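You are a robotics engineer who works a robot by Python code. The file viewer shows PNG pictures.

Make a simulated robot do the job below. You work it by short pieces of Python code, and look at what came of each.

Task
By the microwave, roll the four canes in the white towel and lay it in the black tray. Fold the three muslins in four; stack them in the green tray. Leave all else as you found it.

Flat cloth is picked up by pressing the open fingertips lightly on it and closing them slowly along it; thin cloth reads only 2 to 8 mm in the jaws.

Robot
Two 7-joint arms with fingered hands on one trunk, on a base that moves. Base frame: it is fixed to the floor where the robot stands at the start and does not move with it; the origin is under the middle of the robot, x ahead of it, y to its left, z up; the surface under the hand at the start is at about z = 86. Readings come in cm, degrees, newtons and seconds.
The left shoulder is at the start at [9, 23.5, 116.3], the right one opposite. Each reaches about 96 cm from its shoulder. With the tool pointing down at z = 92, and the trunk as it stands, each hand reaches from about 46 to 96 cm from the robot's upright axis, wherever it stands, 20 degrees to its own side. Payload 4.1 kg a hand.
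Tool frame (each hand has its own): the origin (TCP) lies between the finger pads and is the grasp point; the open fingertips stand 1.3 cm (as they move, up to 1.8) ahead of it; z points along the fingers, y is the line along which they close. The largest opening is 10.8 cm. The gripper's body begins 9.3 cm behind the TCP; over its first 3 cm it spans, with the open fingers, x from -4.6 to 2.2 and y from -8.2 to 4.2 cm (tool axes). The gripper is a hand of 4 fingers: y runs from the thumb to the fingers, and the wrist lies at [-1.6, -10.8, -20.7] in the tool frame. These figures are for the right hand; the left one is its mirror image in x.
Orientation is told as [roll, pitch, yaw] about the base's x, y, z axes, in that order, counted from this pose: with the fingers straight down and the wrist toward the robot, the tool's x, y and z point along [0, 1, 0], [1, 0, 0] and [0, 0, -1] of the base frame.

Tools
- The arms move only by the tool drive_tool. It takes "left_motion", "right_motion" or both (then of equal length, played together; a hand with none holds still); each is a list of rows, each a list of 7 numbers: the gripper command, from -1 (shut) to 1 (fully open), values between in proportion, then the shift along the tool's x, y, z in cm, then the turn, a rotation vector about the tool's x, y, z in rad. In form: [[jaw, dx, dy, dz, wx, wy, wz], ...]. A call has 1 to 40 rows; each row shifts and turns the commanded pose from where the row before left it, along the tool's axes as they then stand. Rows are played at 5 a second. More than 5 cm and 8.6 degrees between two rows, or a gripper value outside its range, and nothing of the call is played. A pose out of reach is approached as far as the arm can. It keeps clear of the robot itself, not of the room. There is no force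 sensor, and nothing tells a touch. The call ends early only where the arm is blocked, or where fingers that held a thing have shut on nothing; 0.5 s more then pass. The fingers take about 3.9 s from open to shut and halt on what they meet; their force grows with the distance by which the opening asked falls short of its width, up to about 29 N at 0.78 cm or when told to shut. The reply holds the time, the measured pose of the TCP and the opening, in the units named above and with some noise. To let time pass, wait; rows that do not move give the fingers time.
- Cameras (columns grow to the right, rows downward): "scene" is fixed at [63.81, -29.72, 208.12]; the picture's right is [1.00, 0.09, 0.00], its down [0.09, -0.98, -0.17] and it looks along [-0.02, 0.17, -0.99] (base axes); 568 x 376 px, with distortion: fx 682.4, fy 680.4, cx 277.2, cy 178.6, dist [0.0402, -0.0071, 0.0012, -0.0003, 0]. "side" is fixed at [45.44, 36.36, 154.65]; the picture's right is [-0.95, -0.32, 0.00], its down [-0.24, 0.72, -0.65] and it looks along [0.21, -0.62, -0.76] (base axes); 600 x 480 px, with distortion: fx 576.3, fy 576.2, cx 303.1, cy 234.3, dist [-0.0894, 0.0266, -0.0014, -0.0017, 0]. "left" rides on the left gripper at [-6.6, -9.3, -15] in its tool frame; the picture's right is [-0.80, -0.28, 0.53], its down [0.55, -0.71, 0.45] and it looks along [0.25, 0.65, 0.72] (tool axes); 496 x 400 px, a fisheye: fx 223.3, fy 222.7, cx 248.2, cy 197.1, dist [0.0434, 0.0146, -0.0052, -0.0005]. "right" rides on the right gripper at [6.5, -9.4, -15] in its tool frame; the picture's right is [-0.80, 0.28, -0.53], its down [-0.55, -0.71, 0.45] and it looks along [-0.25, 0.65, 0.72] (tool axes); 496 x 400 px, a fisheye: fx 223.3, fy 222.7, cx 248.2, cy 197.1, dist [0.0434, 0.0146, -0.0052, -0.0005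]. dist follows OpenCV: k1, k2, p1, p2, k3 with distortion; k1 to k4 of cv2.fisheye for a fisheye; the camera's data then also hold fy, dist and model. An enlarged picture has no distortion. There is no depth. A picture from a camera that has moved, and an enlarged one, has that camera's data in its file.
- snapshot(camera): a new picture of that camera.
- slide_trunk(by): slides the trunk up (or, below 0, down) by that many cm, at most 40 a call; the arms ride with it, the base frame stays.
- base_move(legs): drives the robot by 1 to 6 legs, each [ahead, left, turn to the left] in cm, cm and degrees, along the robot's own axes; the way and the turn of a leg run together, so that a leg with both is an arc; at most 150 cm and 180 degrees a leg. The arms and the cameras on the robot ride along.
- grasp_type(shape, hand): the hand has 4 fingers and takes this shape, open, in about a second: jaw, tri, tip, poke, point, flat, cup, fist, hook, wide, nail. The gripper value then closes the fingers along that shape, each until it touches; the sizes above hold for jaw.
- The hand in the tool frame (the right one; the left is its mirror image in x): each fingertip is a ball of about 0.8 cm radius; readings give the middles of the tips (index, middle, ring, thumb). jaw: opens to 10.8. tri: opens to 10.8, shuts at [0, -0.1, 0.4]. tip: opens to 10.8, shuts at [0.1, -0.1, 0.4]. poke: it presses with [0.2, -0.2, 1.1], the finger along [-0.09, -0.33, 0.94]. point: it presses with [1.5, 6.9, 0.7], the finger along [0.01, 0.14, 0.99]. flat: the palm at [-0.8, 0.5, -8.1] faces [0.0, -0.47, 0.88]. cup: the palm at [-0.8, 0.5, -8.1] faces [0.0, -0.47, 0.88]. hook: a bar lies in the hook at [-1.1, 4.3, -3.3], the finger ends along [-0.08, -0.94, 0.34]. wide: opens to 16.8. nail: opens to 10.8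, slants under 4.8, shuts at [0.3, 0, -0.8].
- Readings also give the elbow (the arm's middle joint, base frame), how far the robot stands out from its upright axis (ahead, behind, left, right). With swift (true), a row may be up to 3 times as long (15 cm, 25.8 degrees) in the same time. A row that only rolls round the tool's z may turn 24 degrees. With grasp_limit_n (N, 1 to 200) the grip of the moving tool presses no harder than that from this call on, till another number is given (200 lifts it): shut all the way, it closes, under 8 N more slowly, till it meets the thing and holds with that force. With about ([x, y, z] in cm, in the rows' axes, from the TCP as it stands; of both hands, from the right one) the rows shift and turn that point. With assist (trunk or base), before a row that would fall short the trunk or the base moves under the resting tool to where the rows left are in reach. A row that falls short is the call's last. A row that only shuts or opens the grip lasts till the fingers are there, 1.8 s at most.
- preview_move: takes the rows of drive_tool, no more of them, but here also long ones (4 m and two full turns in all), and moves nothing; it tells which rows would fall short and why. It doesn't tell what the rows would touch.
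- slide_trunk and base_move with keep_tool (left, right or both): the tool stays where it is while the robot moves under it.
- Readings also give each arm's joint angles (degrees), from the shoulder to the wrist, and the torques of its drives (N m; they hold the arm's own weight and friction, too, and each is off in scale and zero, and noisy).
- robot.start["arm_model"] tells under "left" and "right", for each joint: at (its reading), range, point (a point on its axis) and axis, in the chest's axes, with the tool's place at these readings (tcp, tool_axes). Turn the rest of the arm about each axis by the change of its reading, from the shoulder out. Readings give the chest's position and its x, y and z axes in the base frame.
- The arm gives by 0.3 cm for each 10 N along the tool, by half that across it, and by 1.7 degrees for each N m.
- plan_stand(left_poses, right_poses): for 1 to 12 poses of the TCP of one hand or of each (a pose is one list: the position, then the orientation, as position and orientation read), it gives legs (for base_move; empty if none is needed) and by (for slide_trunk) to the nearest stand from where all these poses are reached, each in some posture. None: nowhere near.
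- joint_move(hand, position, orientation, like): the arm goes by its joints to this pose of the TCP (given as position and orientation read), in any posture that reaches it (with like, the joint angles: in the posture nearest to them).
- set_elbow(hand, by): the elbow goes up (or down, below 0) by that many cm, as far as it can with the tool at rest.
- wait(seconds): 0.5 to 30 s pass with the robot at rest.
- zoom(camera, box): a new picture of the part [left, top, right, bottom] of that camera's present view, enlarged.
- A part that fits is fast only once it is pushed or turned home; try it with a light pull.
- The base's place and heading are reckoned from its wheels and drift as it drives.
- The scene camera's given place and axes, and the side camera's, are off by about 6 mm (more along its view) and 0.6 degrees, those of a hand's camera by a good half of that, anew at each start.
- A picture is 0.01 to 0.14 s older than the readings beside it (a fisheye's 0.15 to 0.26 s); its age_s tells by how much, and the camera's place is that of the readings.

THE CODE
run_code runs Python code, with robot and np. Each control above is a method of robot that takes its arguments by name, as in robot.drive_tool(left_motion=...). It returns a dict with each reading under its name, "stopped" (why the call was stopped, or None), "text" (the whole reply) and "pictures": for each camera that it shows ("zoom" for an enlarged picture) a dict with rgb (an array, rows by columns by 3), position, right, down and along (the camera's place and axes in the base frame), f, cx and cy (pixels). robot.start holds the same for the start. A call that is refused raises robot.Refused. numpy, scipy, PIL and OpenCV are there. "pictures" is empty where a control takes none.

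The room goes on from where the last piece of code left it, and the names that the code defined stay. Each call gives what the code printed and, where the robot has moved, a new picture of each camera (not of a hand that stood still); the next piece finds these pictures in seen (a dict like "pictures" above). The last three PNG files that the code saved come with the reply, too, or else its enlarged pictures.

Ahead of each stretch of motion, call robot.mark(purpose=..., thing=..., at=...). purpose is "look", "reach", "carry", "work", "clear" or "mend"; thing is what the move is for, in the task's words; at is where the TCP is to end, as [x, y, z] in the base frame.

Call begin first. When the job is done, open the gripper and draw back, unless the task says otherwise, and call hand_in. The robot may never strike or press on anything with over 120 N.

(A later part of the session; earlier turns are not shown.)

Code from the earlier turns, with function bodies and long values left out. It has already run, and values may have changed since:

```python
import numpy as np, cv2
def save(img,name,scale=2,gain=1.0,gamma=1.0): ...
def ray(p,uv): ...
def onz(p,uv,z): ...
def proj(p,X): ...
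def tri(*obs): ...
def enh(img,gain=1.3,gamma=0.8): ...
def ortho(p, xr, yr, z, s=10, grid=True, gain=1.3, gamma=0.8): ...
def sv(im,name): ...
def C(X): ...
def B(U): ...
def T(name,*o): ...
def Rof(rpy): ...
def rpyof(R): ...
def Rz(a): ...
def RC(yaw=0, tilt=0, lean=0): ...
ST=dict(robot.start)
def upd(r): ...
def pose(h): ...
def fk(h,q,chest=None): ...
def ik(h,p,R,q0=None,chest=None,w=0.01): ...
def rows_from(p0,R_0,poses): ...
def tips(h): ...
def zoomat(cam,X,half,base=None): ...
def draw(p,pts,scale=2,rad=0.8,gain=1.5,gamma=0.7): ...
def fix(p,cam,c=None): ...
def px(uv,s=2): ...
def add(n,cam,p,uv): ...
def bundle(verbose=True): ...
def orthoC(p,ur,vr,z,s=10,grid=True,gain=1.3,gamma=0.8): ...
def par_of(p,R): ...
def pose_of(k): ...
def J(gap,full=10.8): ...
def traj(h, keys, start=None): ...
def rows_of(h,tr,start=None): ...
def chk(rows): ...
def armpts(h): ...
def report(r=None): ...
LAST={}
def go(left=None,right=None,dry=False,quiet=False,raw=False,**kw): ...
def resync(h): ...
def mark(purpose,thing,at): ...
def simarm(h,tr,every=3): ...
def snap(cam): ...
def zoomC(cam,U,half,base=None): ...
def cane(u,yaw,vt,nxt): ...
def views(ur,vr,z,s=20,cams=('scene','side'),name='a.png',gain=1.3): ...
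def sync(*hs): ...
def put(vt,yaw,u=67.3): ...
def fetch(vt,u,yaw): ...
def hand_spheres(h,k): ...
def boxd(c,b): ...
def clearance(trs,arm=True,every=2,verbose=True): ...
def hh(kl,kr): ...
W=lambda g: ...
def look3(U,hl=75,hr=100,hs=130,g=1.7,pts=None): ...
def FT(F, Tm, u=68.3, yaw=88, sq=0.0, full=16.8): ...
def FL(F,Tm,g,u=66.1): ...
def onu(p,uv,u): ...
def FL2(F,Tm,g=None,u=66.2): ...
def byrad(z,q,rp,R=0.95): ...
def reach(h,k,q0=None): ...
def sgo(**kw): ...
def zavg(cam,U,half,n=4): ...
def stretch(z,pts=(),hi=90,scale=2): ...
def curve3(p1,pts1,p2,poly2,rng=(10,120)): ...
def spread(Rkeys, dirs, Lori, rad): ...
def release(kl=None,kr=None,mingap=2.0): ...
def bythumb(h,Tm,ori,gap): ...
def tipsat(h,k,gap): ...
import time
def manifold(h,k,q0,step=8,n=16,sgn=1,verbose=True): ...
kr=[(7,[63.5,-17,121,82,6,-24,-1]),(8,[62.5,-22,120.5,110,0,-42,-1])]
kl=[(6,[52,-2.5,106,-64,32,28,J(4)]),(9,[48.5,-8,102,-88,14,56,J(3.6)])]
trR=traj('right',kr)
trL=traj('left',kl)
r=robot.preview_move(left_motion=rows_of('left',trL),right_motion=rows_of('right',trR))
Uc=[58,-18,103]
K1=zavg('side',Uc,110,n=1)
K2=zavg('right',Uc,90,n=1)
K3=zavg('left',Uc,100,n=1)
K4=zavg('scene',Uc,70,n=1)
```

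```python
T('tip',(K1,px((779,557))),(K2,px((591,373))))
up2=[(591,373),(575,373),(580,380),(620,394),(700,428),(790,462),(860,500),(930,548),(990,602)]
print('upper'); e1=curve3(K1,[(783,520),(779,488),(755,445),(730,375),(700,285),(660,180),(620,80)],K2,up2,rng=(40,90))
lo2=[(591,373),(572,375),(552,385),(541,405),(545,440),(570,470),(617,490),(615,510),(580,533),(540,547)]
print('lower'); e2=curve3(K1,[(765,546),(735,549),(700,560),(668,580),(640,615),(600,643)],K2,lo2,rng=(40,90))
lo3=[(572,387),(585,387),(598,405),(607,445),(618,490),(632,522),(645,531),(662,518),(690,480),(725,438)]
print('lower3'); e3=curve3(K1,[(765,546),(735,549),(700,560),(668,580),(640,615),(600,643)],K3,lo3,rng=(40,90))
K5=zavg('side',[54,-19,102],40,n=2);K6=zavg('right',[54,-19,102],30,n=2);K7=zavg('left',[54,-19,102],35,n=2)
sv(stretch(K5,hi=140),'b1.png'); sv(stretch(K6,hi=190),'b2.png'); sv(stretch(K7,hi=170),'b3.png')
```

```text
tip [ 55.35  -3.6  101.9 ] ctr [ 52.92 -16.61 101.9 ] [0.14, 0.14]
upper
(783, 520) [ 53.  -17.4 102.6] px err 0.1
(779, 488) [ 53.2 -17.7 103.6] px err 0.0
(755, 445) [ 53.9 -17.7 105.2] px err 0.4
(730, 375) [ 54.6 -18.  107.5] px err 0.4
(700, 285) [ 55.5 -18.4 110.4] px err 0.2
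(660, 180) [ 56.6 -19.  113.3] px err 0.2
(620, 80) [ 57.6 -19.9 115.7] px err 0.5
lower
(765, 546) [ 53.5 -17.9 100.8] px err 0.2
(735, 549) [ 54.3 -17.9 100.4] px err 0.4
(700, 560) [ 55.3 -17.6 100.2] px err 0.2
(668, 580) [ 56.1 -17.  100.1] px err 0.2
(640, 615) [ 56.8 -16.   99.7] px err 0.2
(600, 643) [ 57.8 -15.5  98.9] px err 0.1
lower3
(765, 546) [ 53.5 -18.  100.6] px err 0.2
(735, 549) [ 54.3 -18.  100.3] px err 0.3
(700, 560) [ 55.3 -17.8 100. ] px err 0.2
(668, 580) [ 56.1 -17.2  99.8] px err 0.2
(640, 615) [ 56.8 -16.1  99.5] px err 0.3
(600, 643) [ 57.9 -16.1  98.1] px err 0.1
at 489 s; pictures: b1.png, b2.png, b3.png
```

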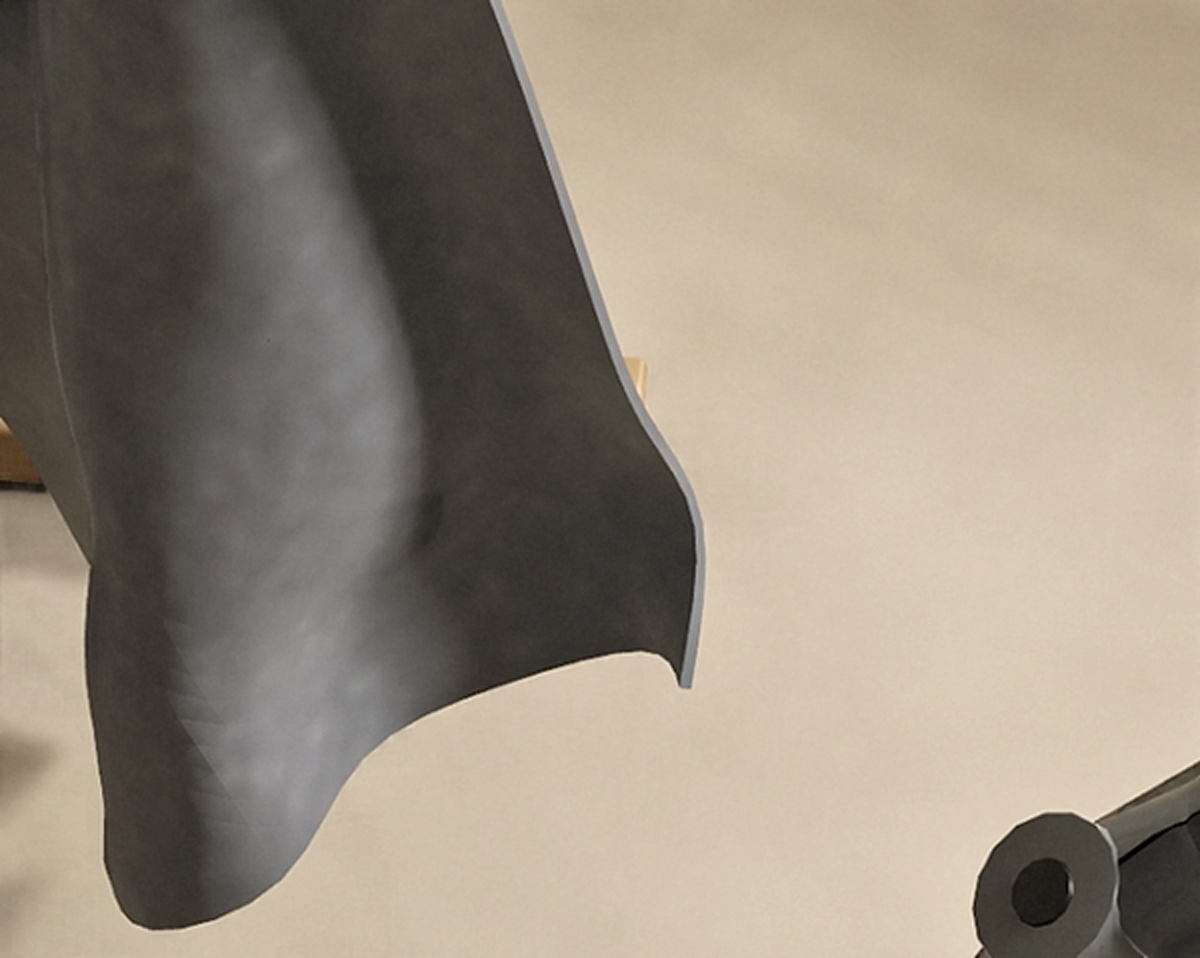

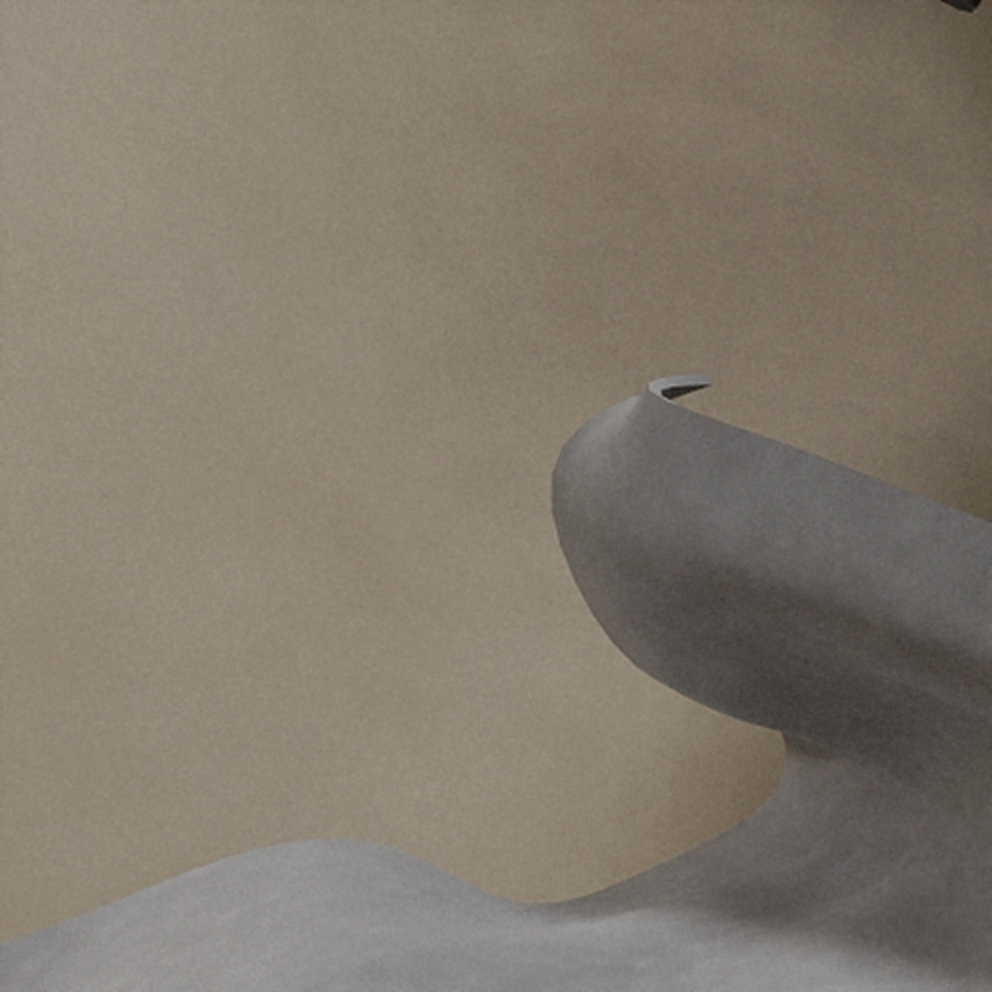

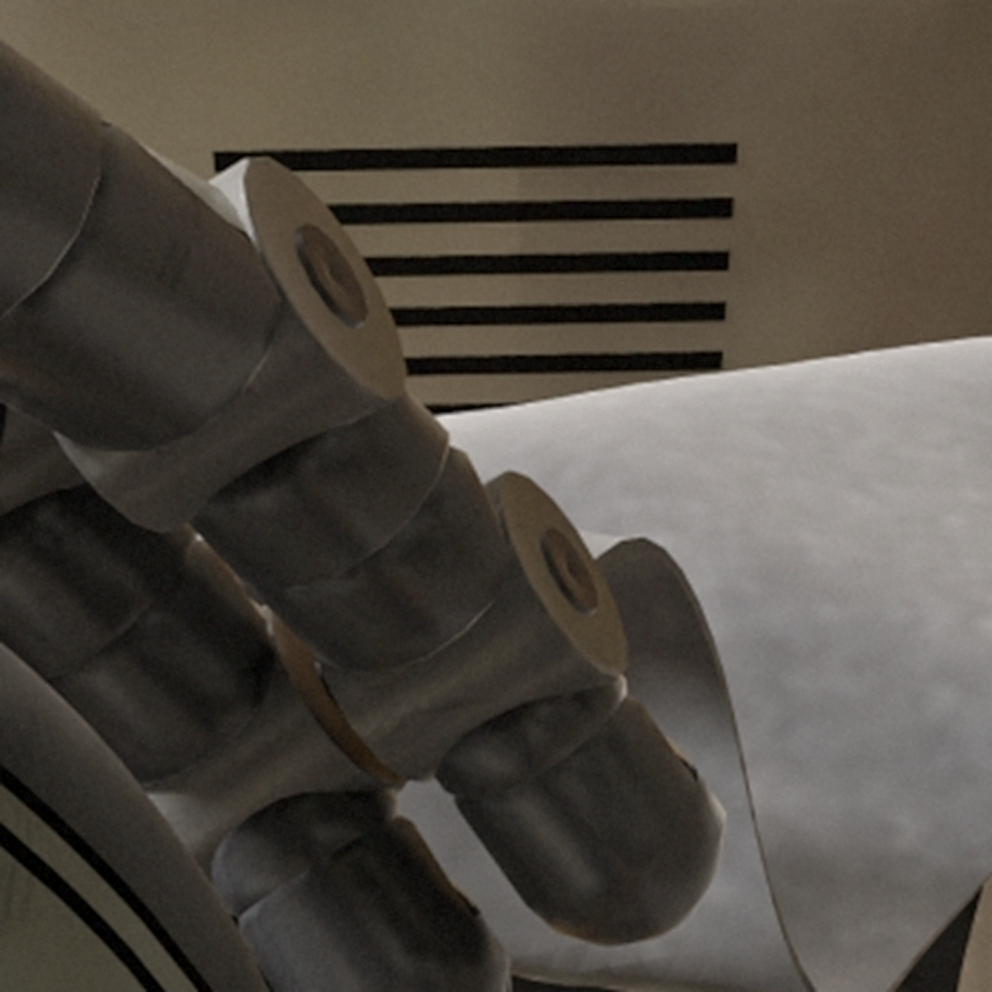

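```python
pin=np.array([54.3,-17.85,102.0]); ori=(-90,0,78)
Rg=RC(*ori); zc=C(B(pin)+Rg[:,2])-pin; g=pin-0.35*zc
kl=[(5,[48.8,-14.5,102.8,-90,6,70,J(4)]),(3,list(g-3.6*zc+[0,0.3,0])+[-90,1,77,J(4)]),(4,list(g)+list(ori)+[J(3.8)])]
trL=traj('left',kl); print(chk(rows_of('left',trL))); clearance({'left':trL})
for k in trL[4:]: print(tipsat('left',k,4).round(1).tolist())
r=robot.preview_move(left_motion=rows_of('left',trL)); print(r['text'])
if 'every row is in reach' in r['text']:
    mark('reach','grey muslin second corner',g)
    sgo(left=kl,grasp_limit_n=200)
    K5=zavg('side',pin,40,n=1);K6=zavg('right',pin,30,n=1);K7=zavg('left',pin,45,n=1)
    sv(stretch(K5,[B(pin)],hi=140),'b1.png'); sv(stretch(K6,[B(pin)],hi=190),'b2.png'); sv(stretch(K7,[B(pin)],hi=170),'b3.png')
```

```text
(np.float64(1.72), np.float64(4.2))
close: {} hands (19.3, 11, (np.int64(0), np.int64(4)))
[[48.9, -17.3, 102.1], [49.5, -17.2, 103.9], [49.8, -17.0, 105.7], [49.2, -11.7, 102.6]]
[[49.2, -18.6, 102.0], [49.8, -18.4, 103.8], [50.0, -18.3, 105.7], [49.5, -12.9, 102.7]]
[[49.9, -19.7, 102.0], [50.4, -19.7, 103.8], [50.4, -19.6, 105.6], [50.1, -14.1, 102.8]]
[[50.6, -20.3, 101.9], [51.0, -20.3, 103.8], [51.1, -20.2, 105.6], [50.8, -14.7, 102.9]]
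[[51.6, -20.4, 101.8], [52.0, -20.4, 103.6], [52.0, -20.4, 105.5], [51.7, -14.8, 102.8]]
[[52.7, -20.5, 101.5], [53.1, -20.5, 103.4], [53.1, -20.5, 105.2], [52.9, -14.9, 102.6]]
[[53.7, -20.6, 101.2], [54.1, -20.6, 103.1], [54.1, -20.6, 104.9], [53.9, -15.0, 102.3]]
[[54.2, -20.6, 101.1], [54.6, -20.6, 103.0], [54.5, -20.6, 104.8], [54.3, -15.0, 102.2]]
every row is in reach
left fingertips at the last pose, as now bent (base frame): [[57.5, -7.0, 101.0], [57.9, -6.9, 102.9], [57.9, -7.0, 104.6], [56.4, -1.9, 102.1]]
t 492.4 wall 11.8 stopped None
left [ 5.40e+01 -1.78e+01  1.02e+02 -8.96e+01 -1.00e-01  7.78e+01] err [ 0.08  0.03 -0.07  0.4  -0.1  -0.2 ] gap 3.91 elbow [30. 19. 87.] q [39.2, 14.4, -48.7, 118.3, -15.2, -69.1, -33.1]
right [ 62.5 -22.  120.6 109.9  -0.3 -42. ] err [-0.05  0.02  0.12 -0.1  -0.3   0.  ] gap 0.0 elbow [ 26. -46. 120.] q [83.6, 39.9, -32.8, 77.6, 105.6, -79.9, -80.5]
at 492 s; pictures: scene, left, side, b1.png, b2.png, b3.png
```

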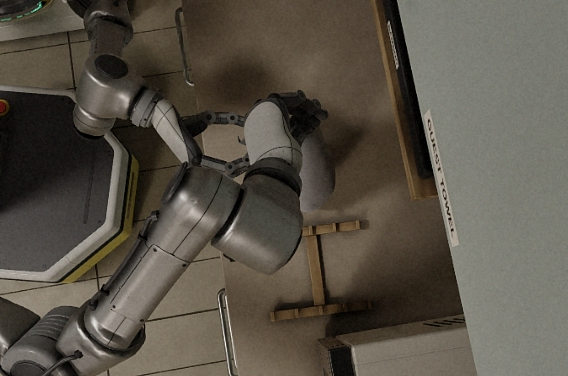

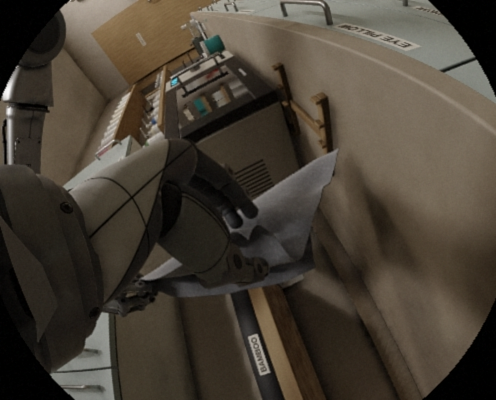

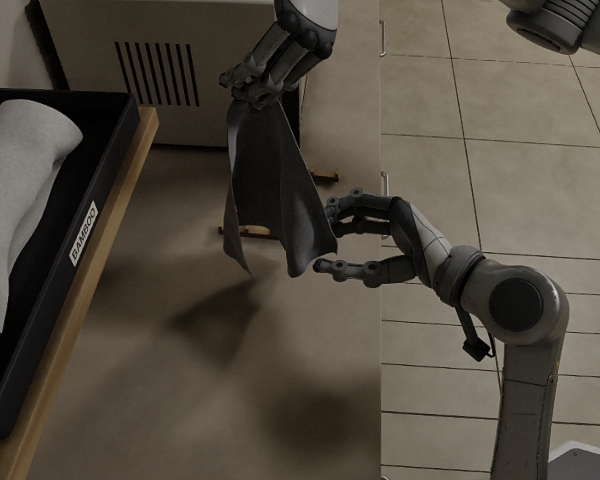

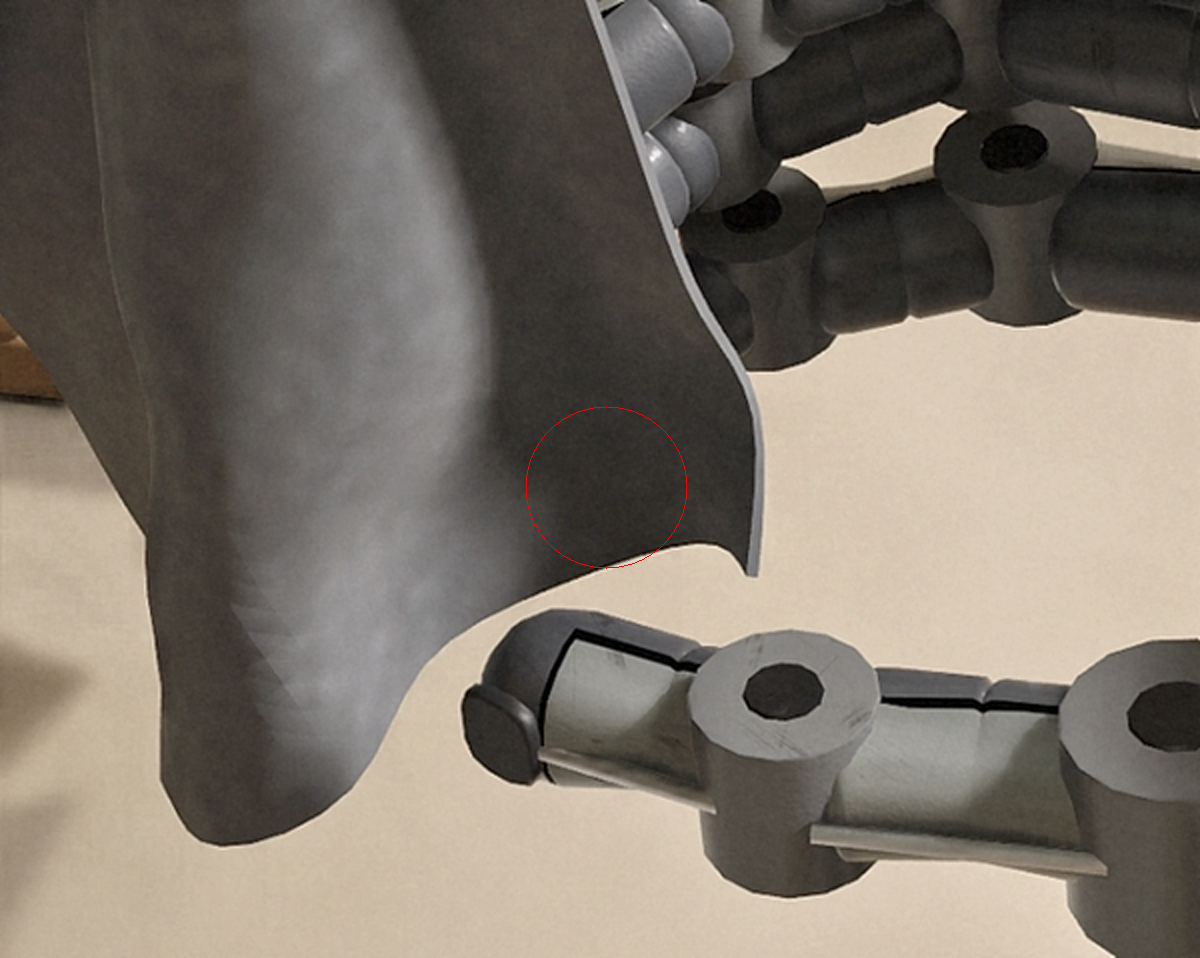

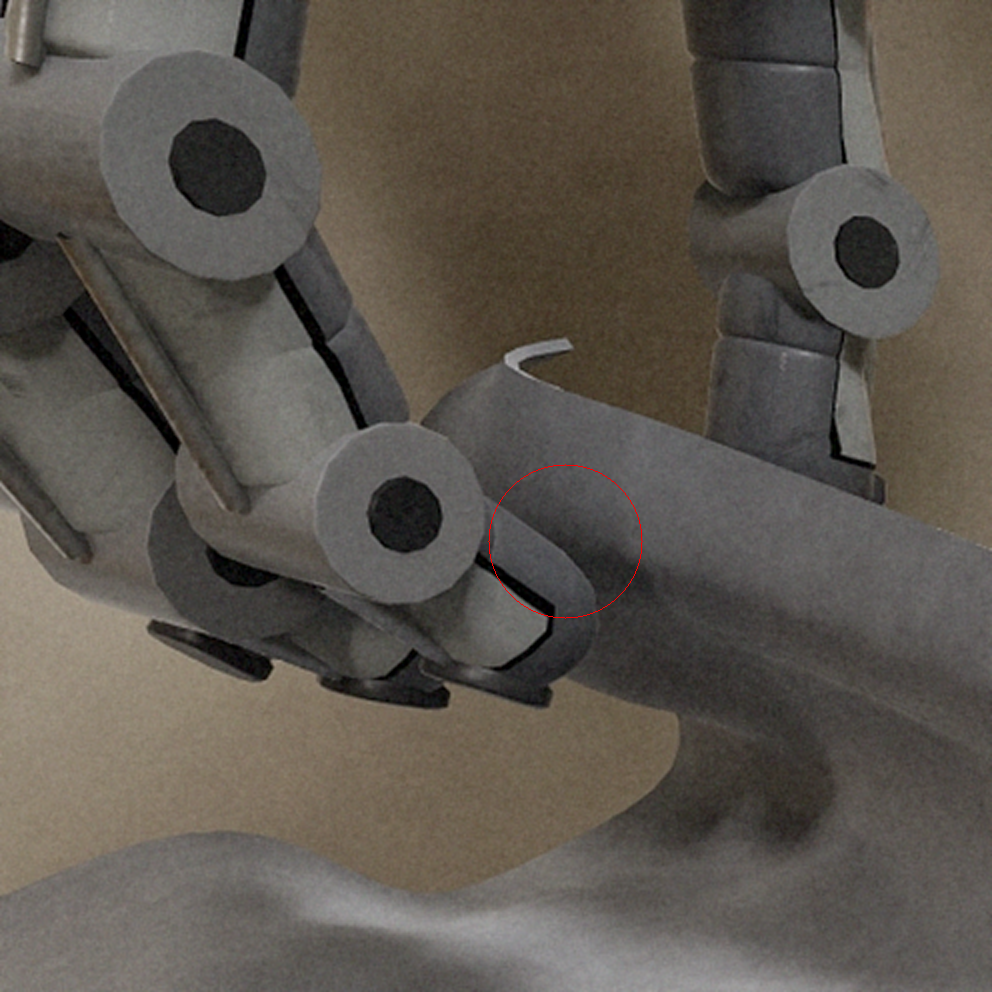

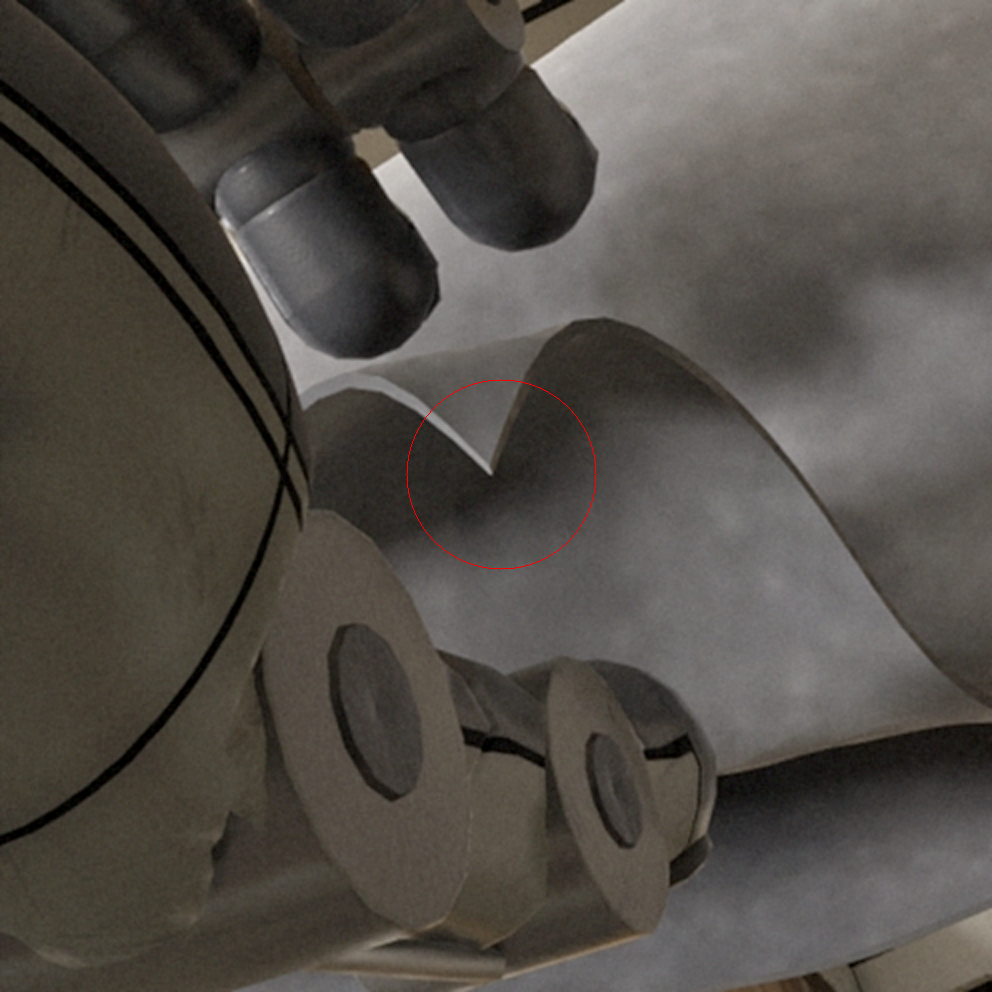

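```python
sgo(left=[(2,list(g+0.5*zc)+list(ori)+[J(2.9)]),(3,list(g+0.15*zc)+list(ori)+[J(1.3)]),(2,list(g-0.15*zc)+list(ori)+[-1]),(3,list(g-0.15*zc)+list(ori)+[-1])],grasp_limit_n=200)
snap('side');snap('side')
print(ST['left_fingertips'])
K5=zavg('side',pin,40,n=1);K6=zavg('right',pin,30,n=1);K7=zavg('left',pin,45,n=1)
sv(stretch(K5,[B(pin)],hi=140),'b1.png'); sv(stretch(K6,[B(pin)],hi=190),'b2.png'); sv(stretch(K7,[B(pin)],hi=170),'b3.png')
```

```text
t 495.5 wall 16.1 stopped None
left [ 5.39e+01 -1.78e+01  1.02e+02 -8.96e+01 -1.00e-01  7.78e+01] err [ 0.05  0.02 -0.12  0.4  -0.1  -0.2 ] gap 0.0 elbow [30. 19. 87.] q [39.1, 14.4, -48.8, 118.5, -15.3, -69.2, -33.1]
right [ 62.5 -22.  120.6 109.9  -0.3 -42. ] err [-0.04  0.02  0.11 -0.1  -0.3   0.  ] gap 0.0 elbow [ 26. -46. 120.] q [83.6, 39.9, -32.8, 77.6, 105.6, -79.9, -80.6]
[[-1.07, 0.23, 0.35], [0.82, 0.42, 0.54], [2.69, 0.09, 0.13], [-0.2, -0.44, 0.41]]
at 497 s; pictures: scene, left, side, b1.png, b2.png, b3.png
```

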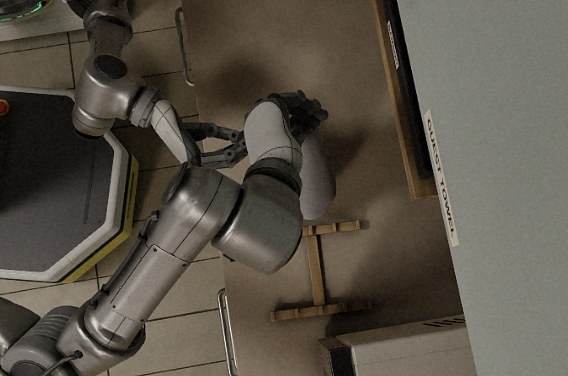

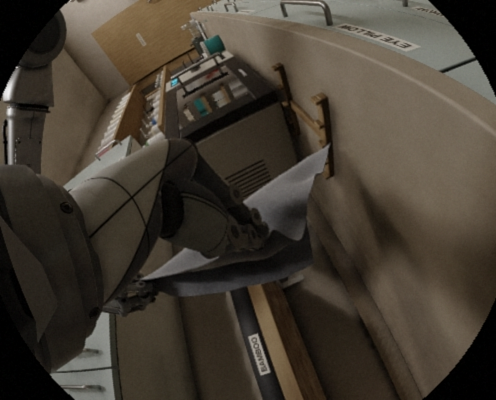

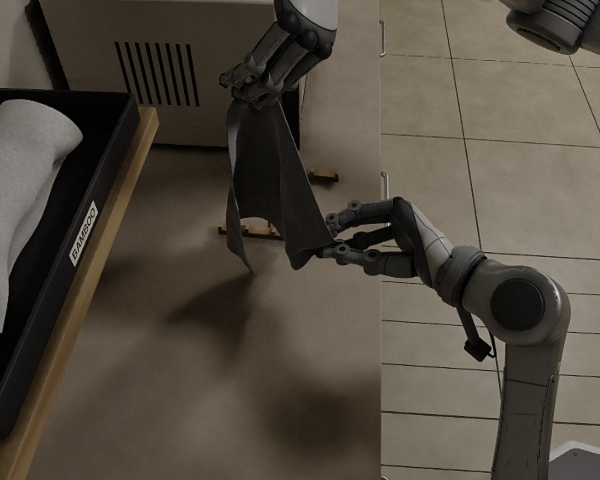

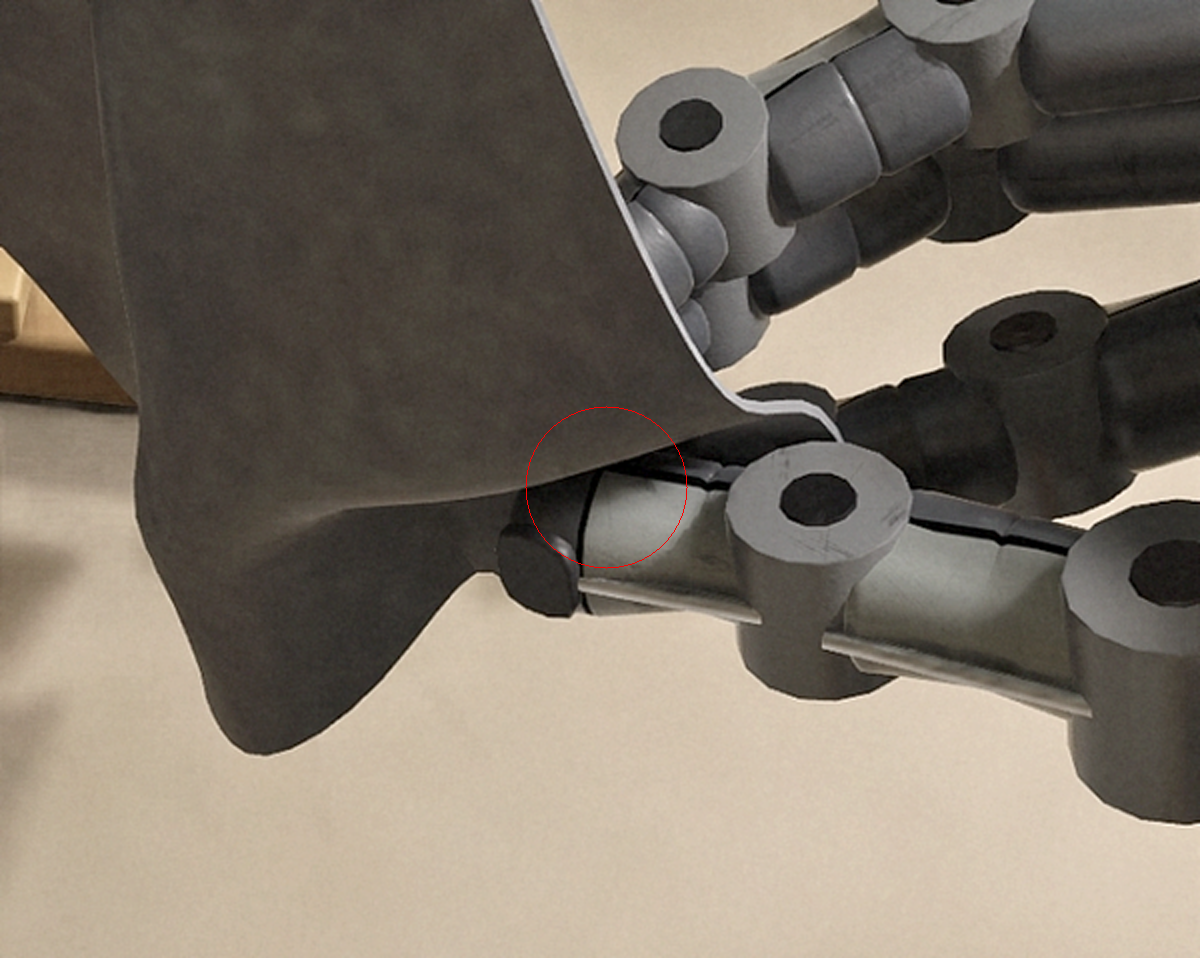

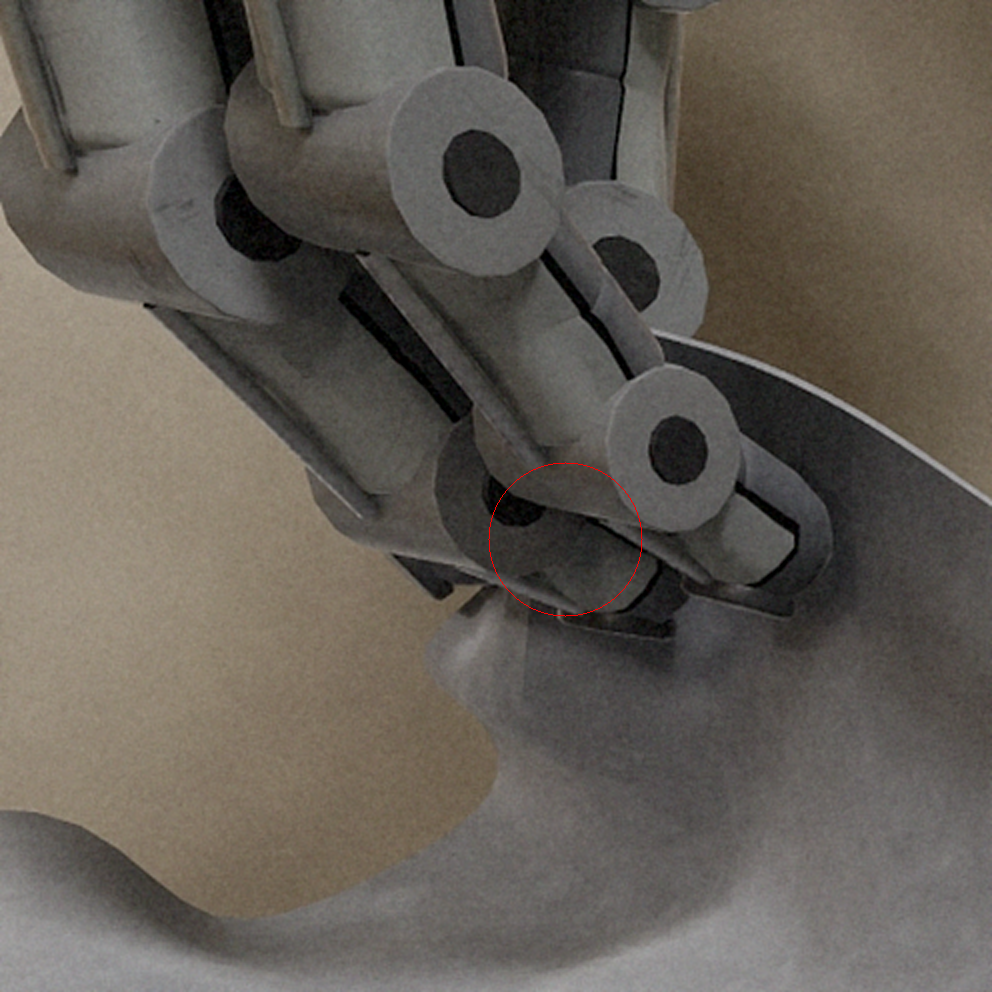

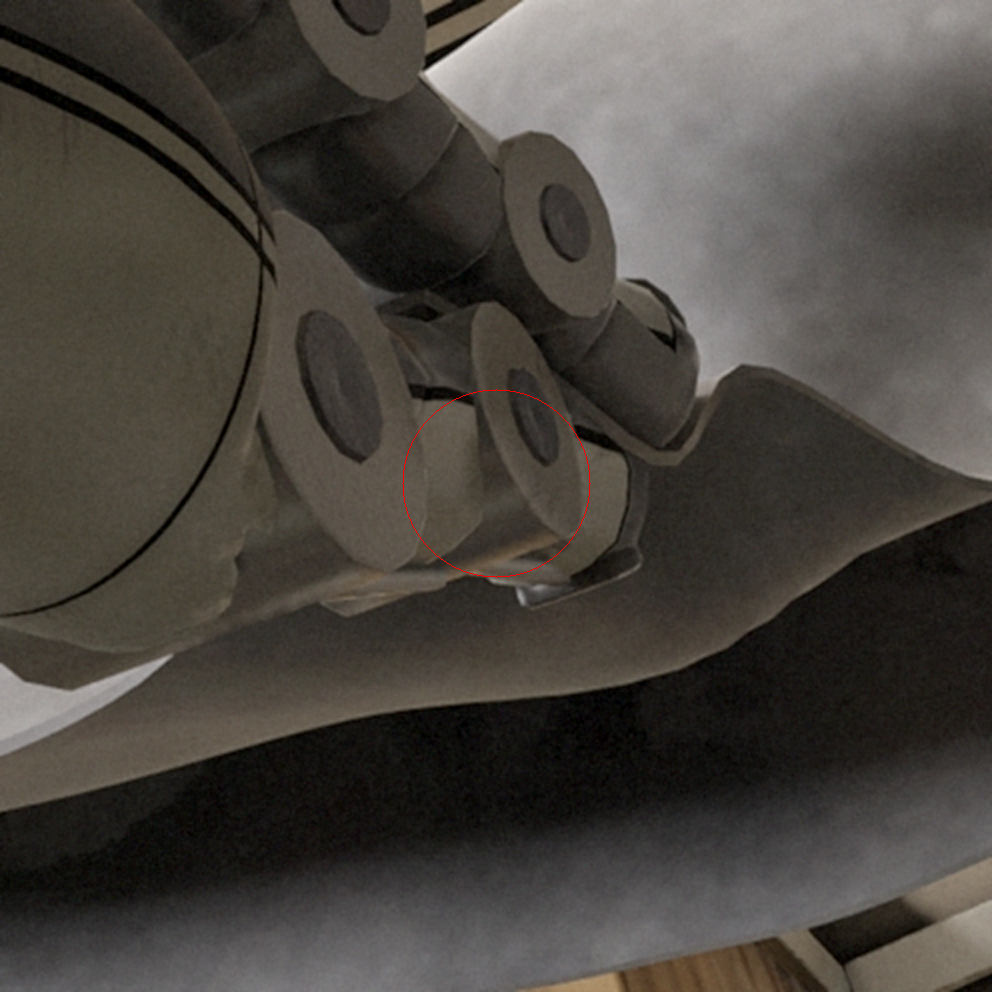

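```python
def dirv(th,dv=0): return [-np.cos(np.radians(th)),dv,-np.sin(np.radians(th))]
kr=[(5,[66,-19.5,121,103,2,-40,-1]),(5,[68,-15,120,96,5,-34,-1]),(5,[67.3,-10.5,117.5,91,7,-26,-1]),(4,[66.6,-8,114.5,90,8,-22,-1])]
kl=spread(kr,[dirv(50,0.15),dirv(30,0.08),dirv(12,0.02),dirv(0,0)],[[-90,2,66,-1],[-90,5,48,-1],[-90,7,30,-1],[-90,8,20,-1]],[20.6,20.8,21.0,21.0])
print(np.round([k[1] for k in kl],1))
trR=traj('right',kr); trL=traj('left',kl); print(chk(rows_of('right',trR)),chk(rows_of('left',trL)))
print(np.linalg.norm(trR[:,:3]-trL[:,:3],axis=1).round(1))
clearance({'left':trL,'right':trR}); simarm('right',trR,4); simarm('left',trL,3)
r=robot.preview_move(left_motion=rows_of('left',trL),right_motion=rows_of('right',trR)); print(r['text'])
```

```text
[[ 52.9 -16.4 105.4 -90.    2.   66.   -1. ]
 [ 50.  -13.3 109.6 -90.    5.   48.   -1. ]
 [ 46.8 -10.1 113.1 -90.    7.   30.   -1. ]
 [ 45.6  -8.  114.5 -90.    8.   20.   -1. ]]
(np.float64(1.3), np.float64(2.04)) (np.float64(1.3), np.float64(3.88))
[20.7 20.7 20.7 20.6 20.6 20.5 20.5 20.6 20.7 20.8 20.8 20.8 20.9 21.
 21.  21.  21.  21.  21. ]
close: {} hands (9.8, 18, (np.int64(0), np.int64(10)))
0 [ 63. -22. 121. 109.   0. -42.] e 0.0 wrist [ 55. -36. 137.] elbow [ 26. -46. 120.] [ 84.  39. -33.  76. 105. -80. -81.]
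4 [ 66. -20. 121. 103.   2. -40.] e 0.0 wrist [ 57. -33. 138.] elbow [ 28. -43. 121.] [ 87.  35. -36.  69. 101. -76. -76.]
8 [ 68. -16. 120.  97.   4. -35.] e 0.0 wrist [ 59. -29. 137.] elbow [ 30. -39. 122.] [ 90.  30. -38.  64.  99. -74. -69.]
12 [ 68. -12. 119.  92.   6. -29.] e 0.0 wrist [ 60. -25. 136.] elbow [ 30. -37. 122.] [ 92.  27. -41.  63.  97. -73. -60.]
16 [ 67.  -9. 116.  90.   8. -23.] e 0.0 wrist [ 60. -22. 134.] elbow [ 31. -35. 121.] [ 91.  24. -42.  63.  97. -72. -54.]
18 [ 67.  -8. 114.  90.   8. -22.] e 0.0 wrist [ 60. -21. 133.] elbow [ 31. -35. 120.] [ 90.  23. -43.  63.  97. -72. -53.]
0 [ 54. -18. 102. -90.   0.  77.] e 0.0 wrist [ 34.  -7. 108.] elbow [31. 19. 88.] [ 40.  14. -48. 118. -14. -69. -33.]
3 [ 53. -17. 105. -90.   1.  69.] e 0.0 wrist [ 34.  -6. 113.] elbow [32. 18. 89.] [ 43.  14. -43. 123.  -3. -79. -33.]
6 [ 52. -15. 107. -90.   3.  59.] e 0.0 wrist [ 35.  -4. 118.] elbow [34. 16. 91.] [ 47.  13. -36. 127.   9. -90. -31.]
9 [ 50. -13. 110. -90.   5.  48.] e 0.0 wrist [ 36.  -1. 124.] elbow [35. 15. 94.] [  51.   11.  -27.  130.   22. -102.  -26.]
12 [ 48. -11. 112. -90.   6.  37.] e 0.0 wrist [ 37.   1. 128.] elbow [37. 14. 96.] [  56.   11.  -18.  132.   37. -112.  -18.]
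15 [ 46.  -9. 114. -90.   7.  27.] e 0.0 wrist [ 38.   4. 131.] elbow [ 40.  18. 100.] [  59.   18.  -14.  132.   55. -112.   -6.]
18 [ 46.  -8. 114. -90.   8.  20.] e 0.0 wrist [ 40.   6. 133.] elbow [ 40.  19. 101.] [  60.   21.  -10.  130.   65. -112.   -0.]
every row is in reach
left fingertips at the last pose, as now bent (base frame): [[45.5, 2.4, 113.7], [47.5, 3.0, 114.4], [48.8, 3.6, 115.3], [46.1, 3.3, 114.0]]
right fingertips at the last pose, as now bent (base frame): [[65.6, 8.6, 113.6], [67.5, 8.3, 114.4], [69.1, 8.4, 115.5], [66.4, 8.1, 114.1]]
at 498 s; pictures: scene, side
```

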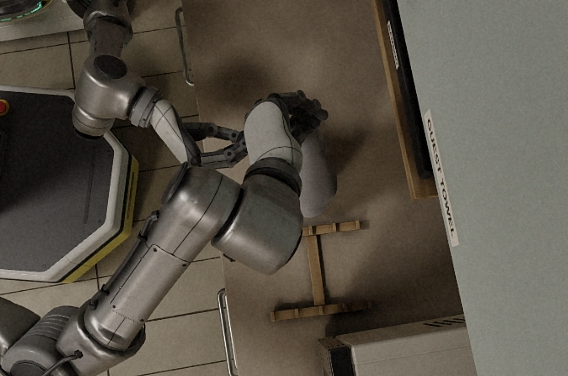

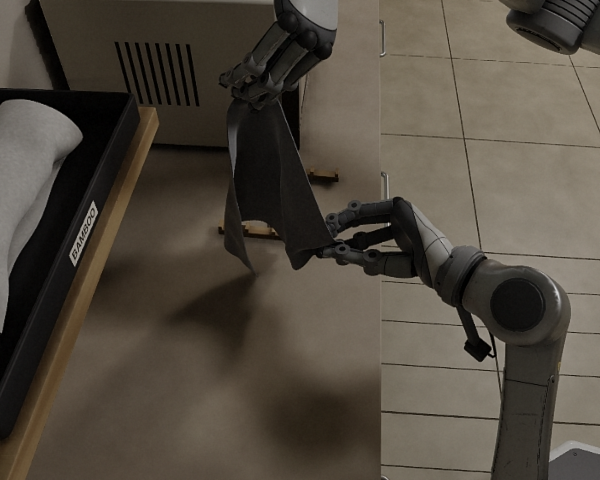

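```python
kl=spread(kr,[dirv(50,0.15),dirv(30,0.08),dirv(12,0.02),dirv(0,0)],[[-90,3,67,-1],[-90,7,51,-1],[-90,11,35,-1],[-90,13,26,-1]],[20.6,20.8,21.0,21.0])
mark('work','grey muslin',[66.6,-8,114.5])
sgo(left=kl,right=kr,grasp_limit_n=200)
print([l for l in LAST['r']['text'].split('\n') if 'reach' in l])
time.sleep(3)
for i in range(4): snap('side')
Uc=[56,-8,102]
K1=zavg('side',Uc,150,n=1); K2=zavg('right',Uc,150,n=1); K3=zavg('left',Uc,150,n=1); K4=zavg('scene',Uc,110,n=1)
sv(stretch(K1,hi=140),'b1.png'); sv(stretch(K3,hi=170),'b3.png'); sv(stretch(K2,hi=190),'b2.png')
```

```text
t 503.3 wall 30.2 stopped None
left [ 45.6  -8.  114.5 -89.9  12.6  26.1] err [-0.   -0.03 -0.01  0.1  -0.4   0.1 ] gap 0.0 elbow [ 40.  21. 100.] q [57.9, 23.7, -12.1, 136.2, 59.8, -106.2, -0.8]
right [ 66.6  -8.  114.5  90.    7.9 -22.4] err [-0.03 -0.03  0.01  0.   -0.1  -0.4 ] gap 0.0 elbow [ 31. -35. 120.] q [90.1, 24.0, -43.3, 65.4, 97.2, -71.4, -51.7]
[]
at 504 s; pictures: scene, right, left, side, b1.png, b3.png, b2.png
```

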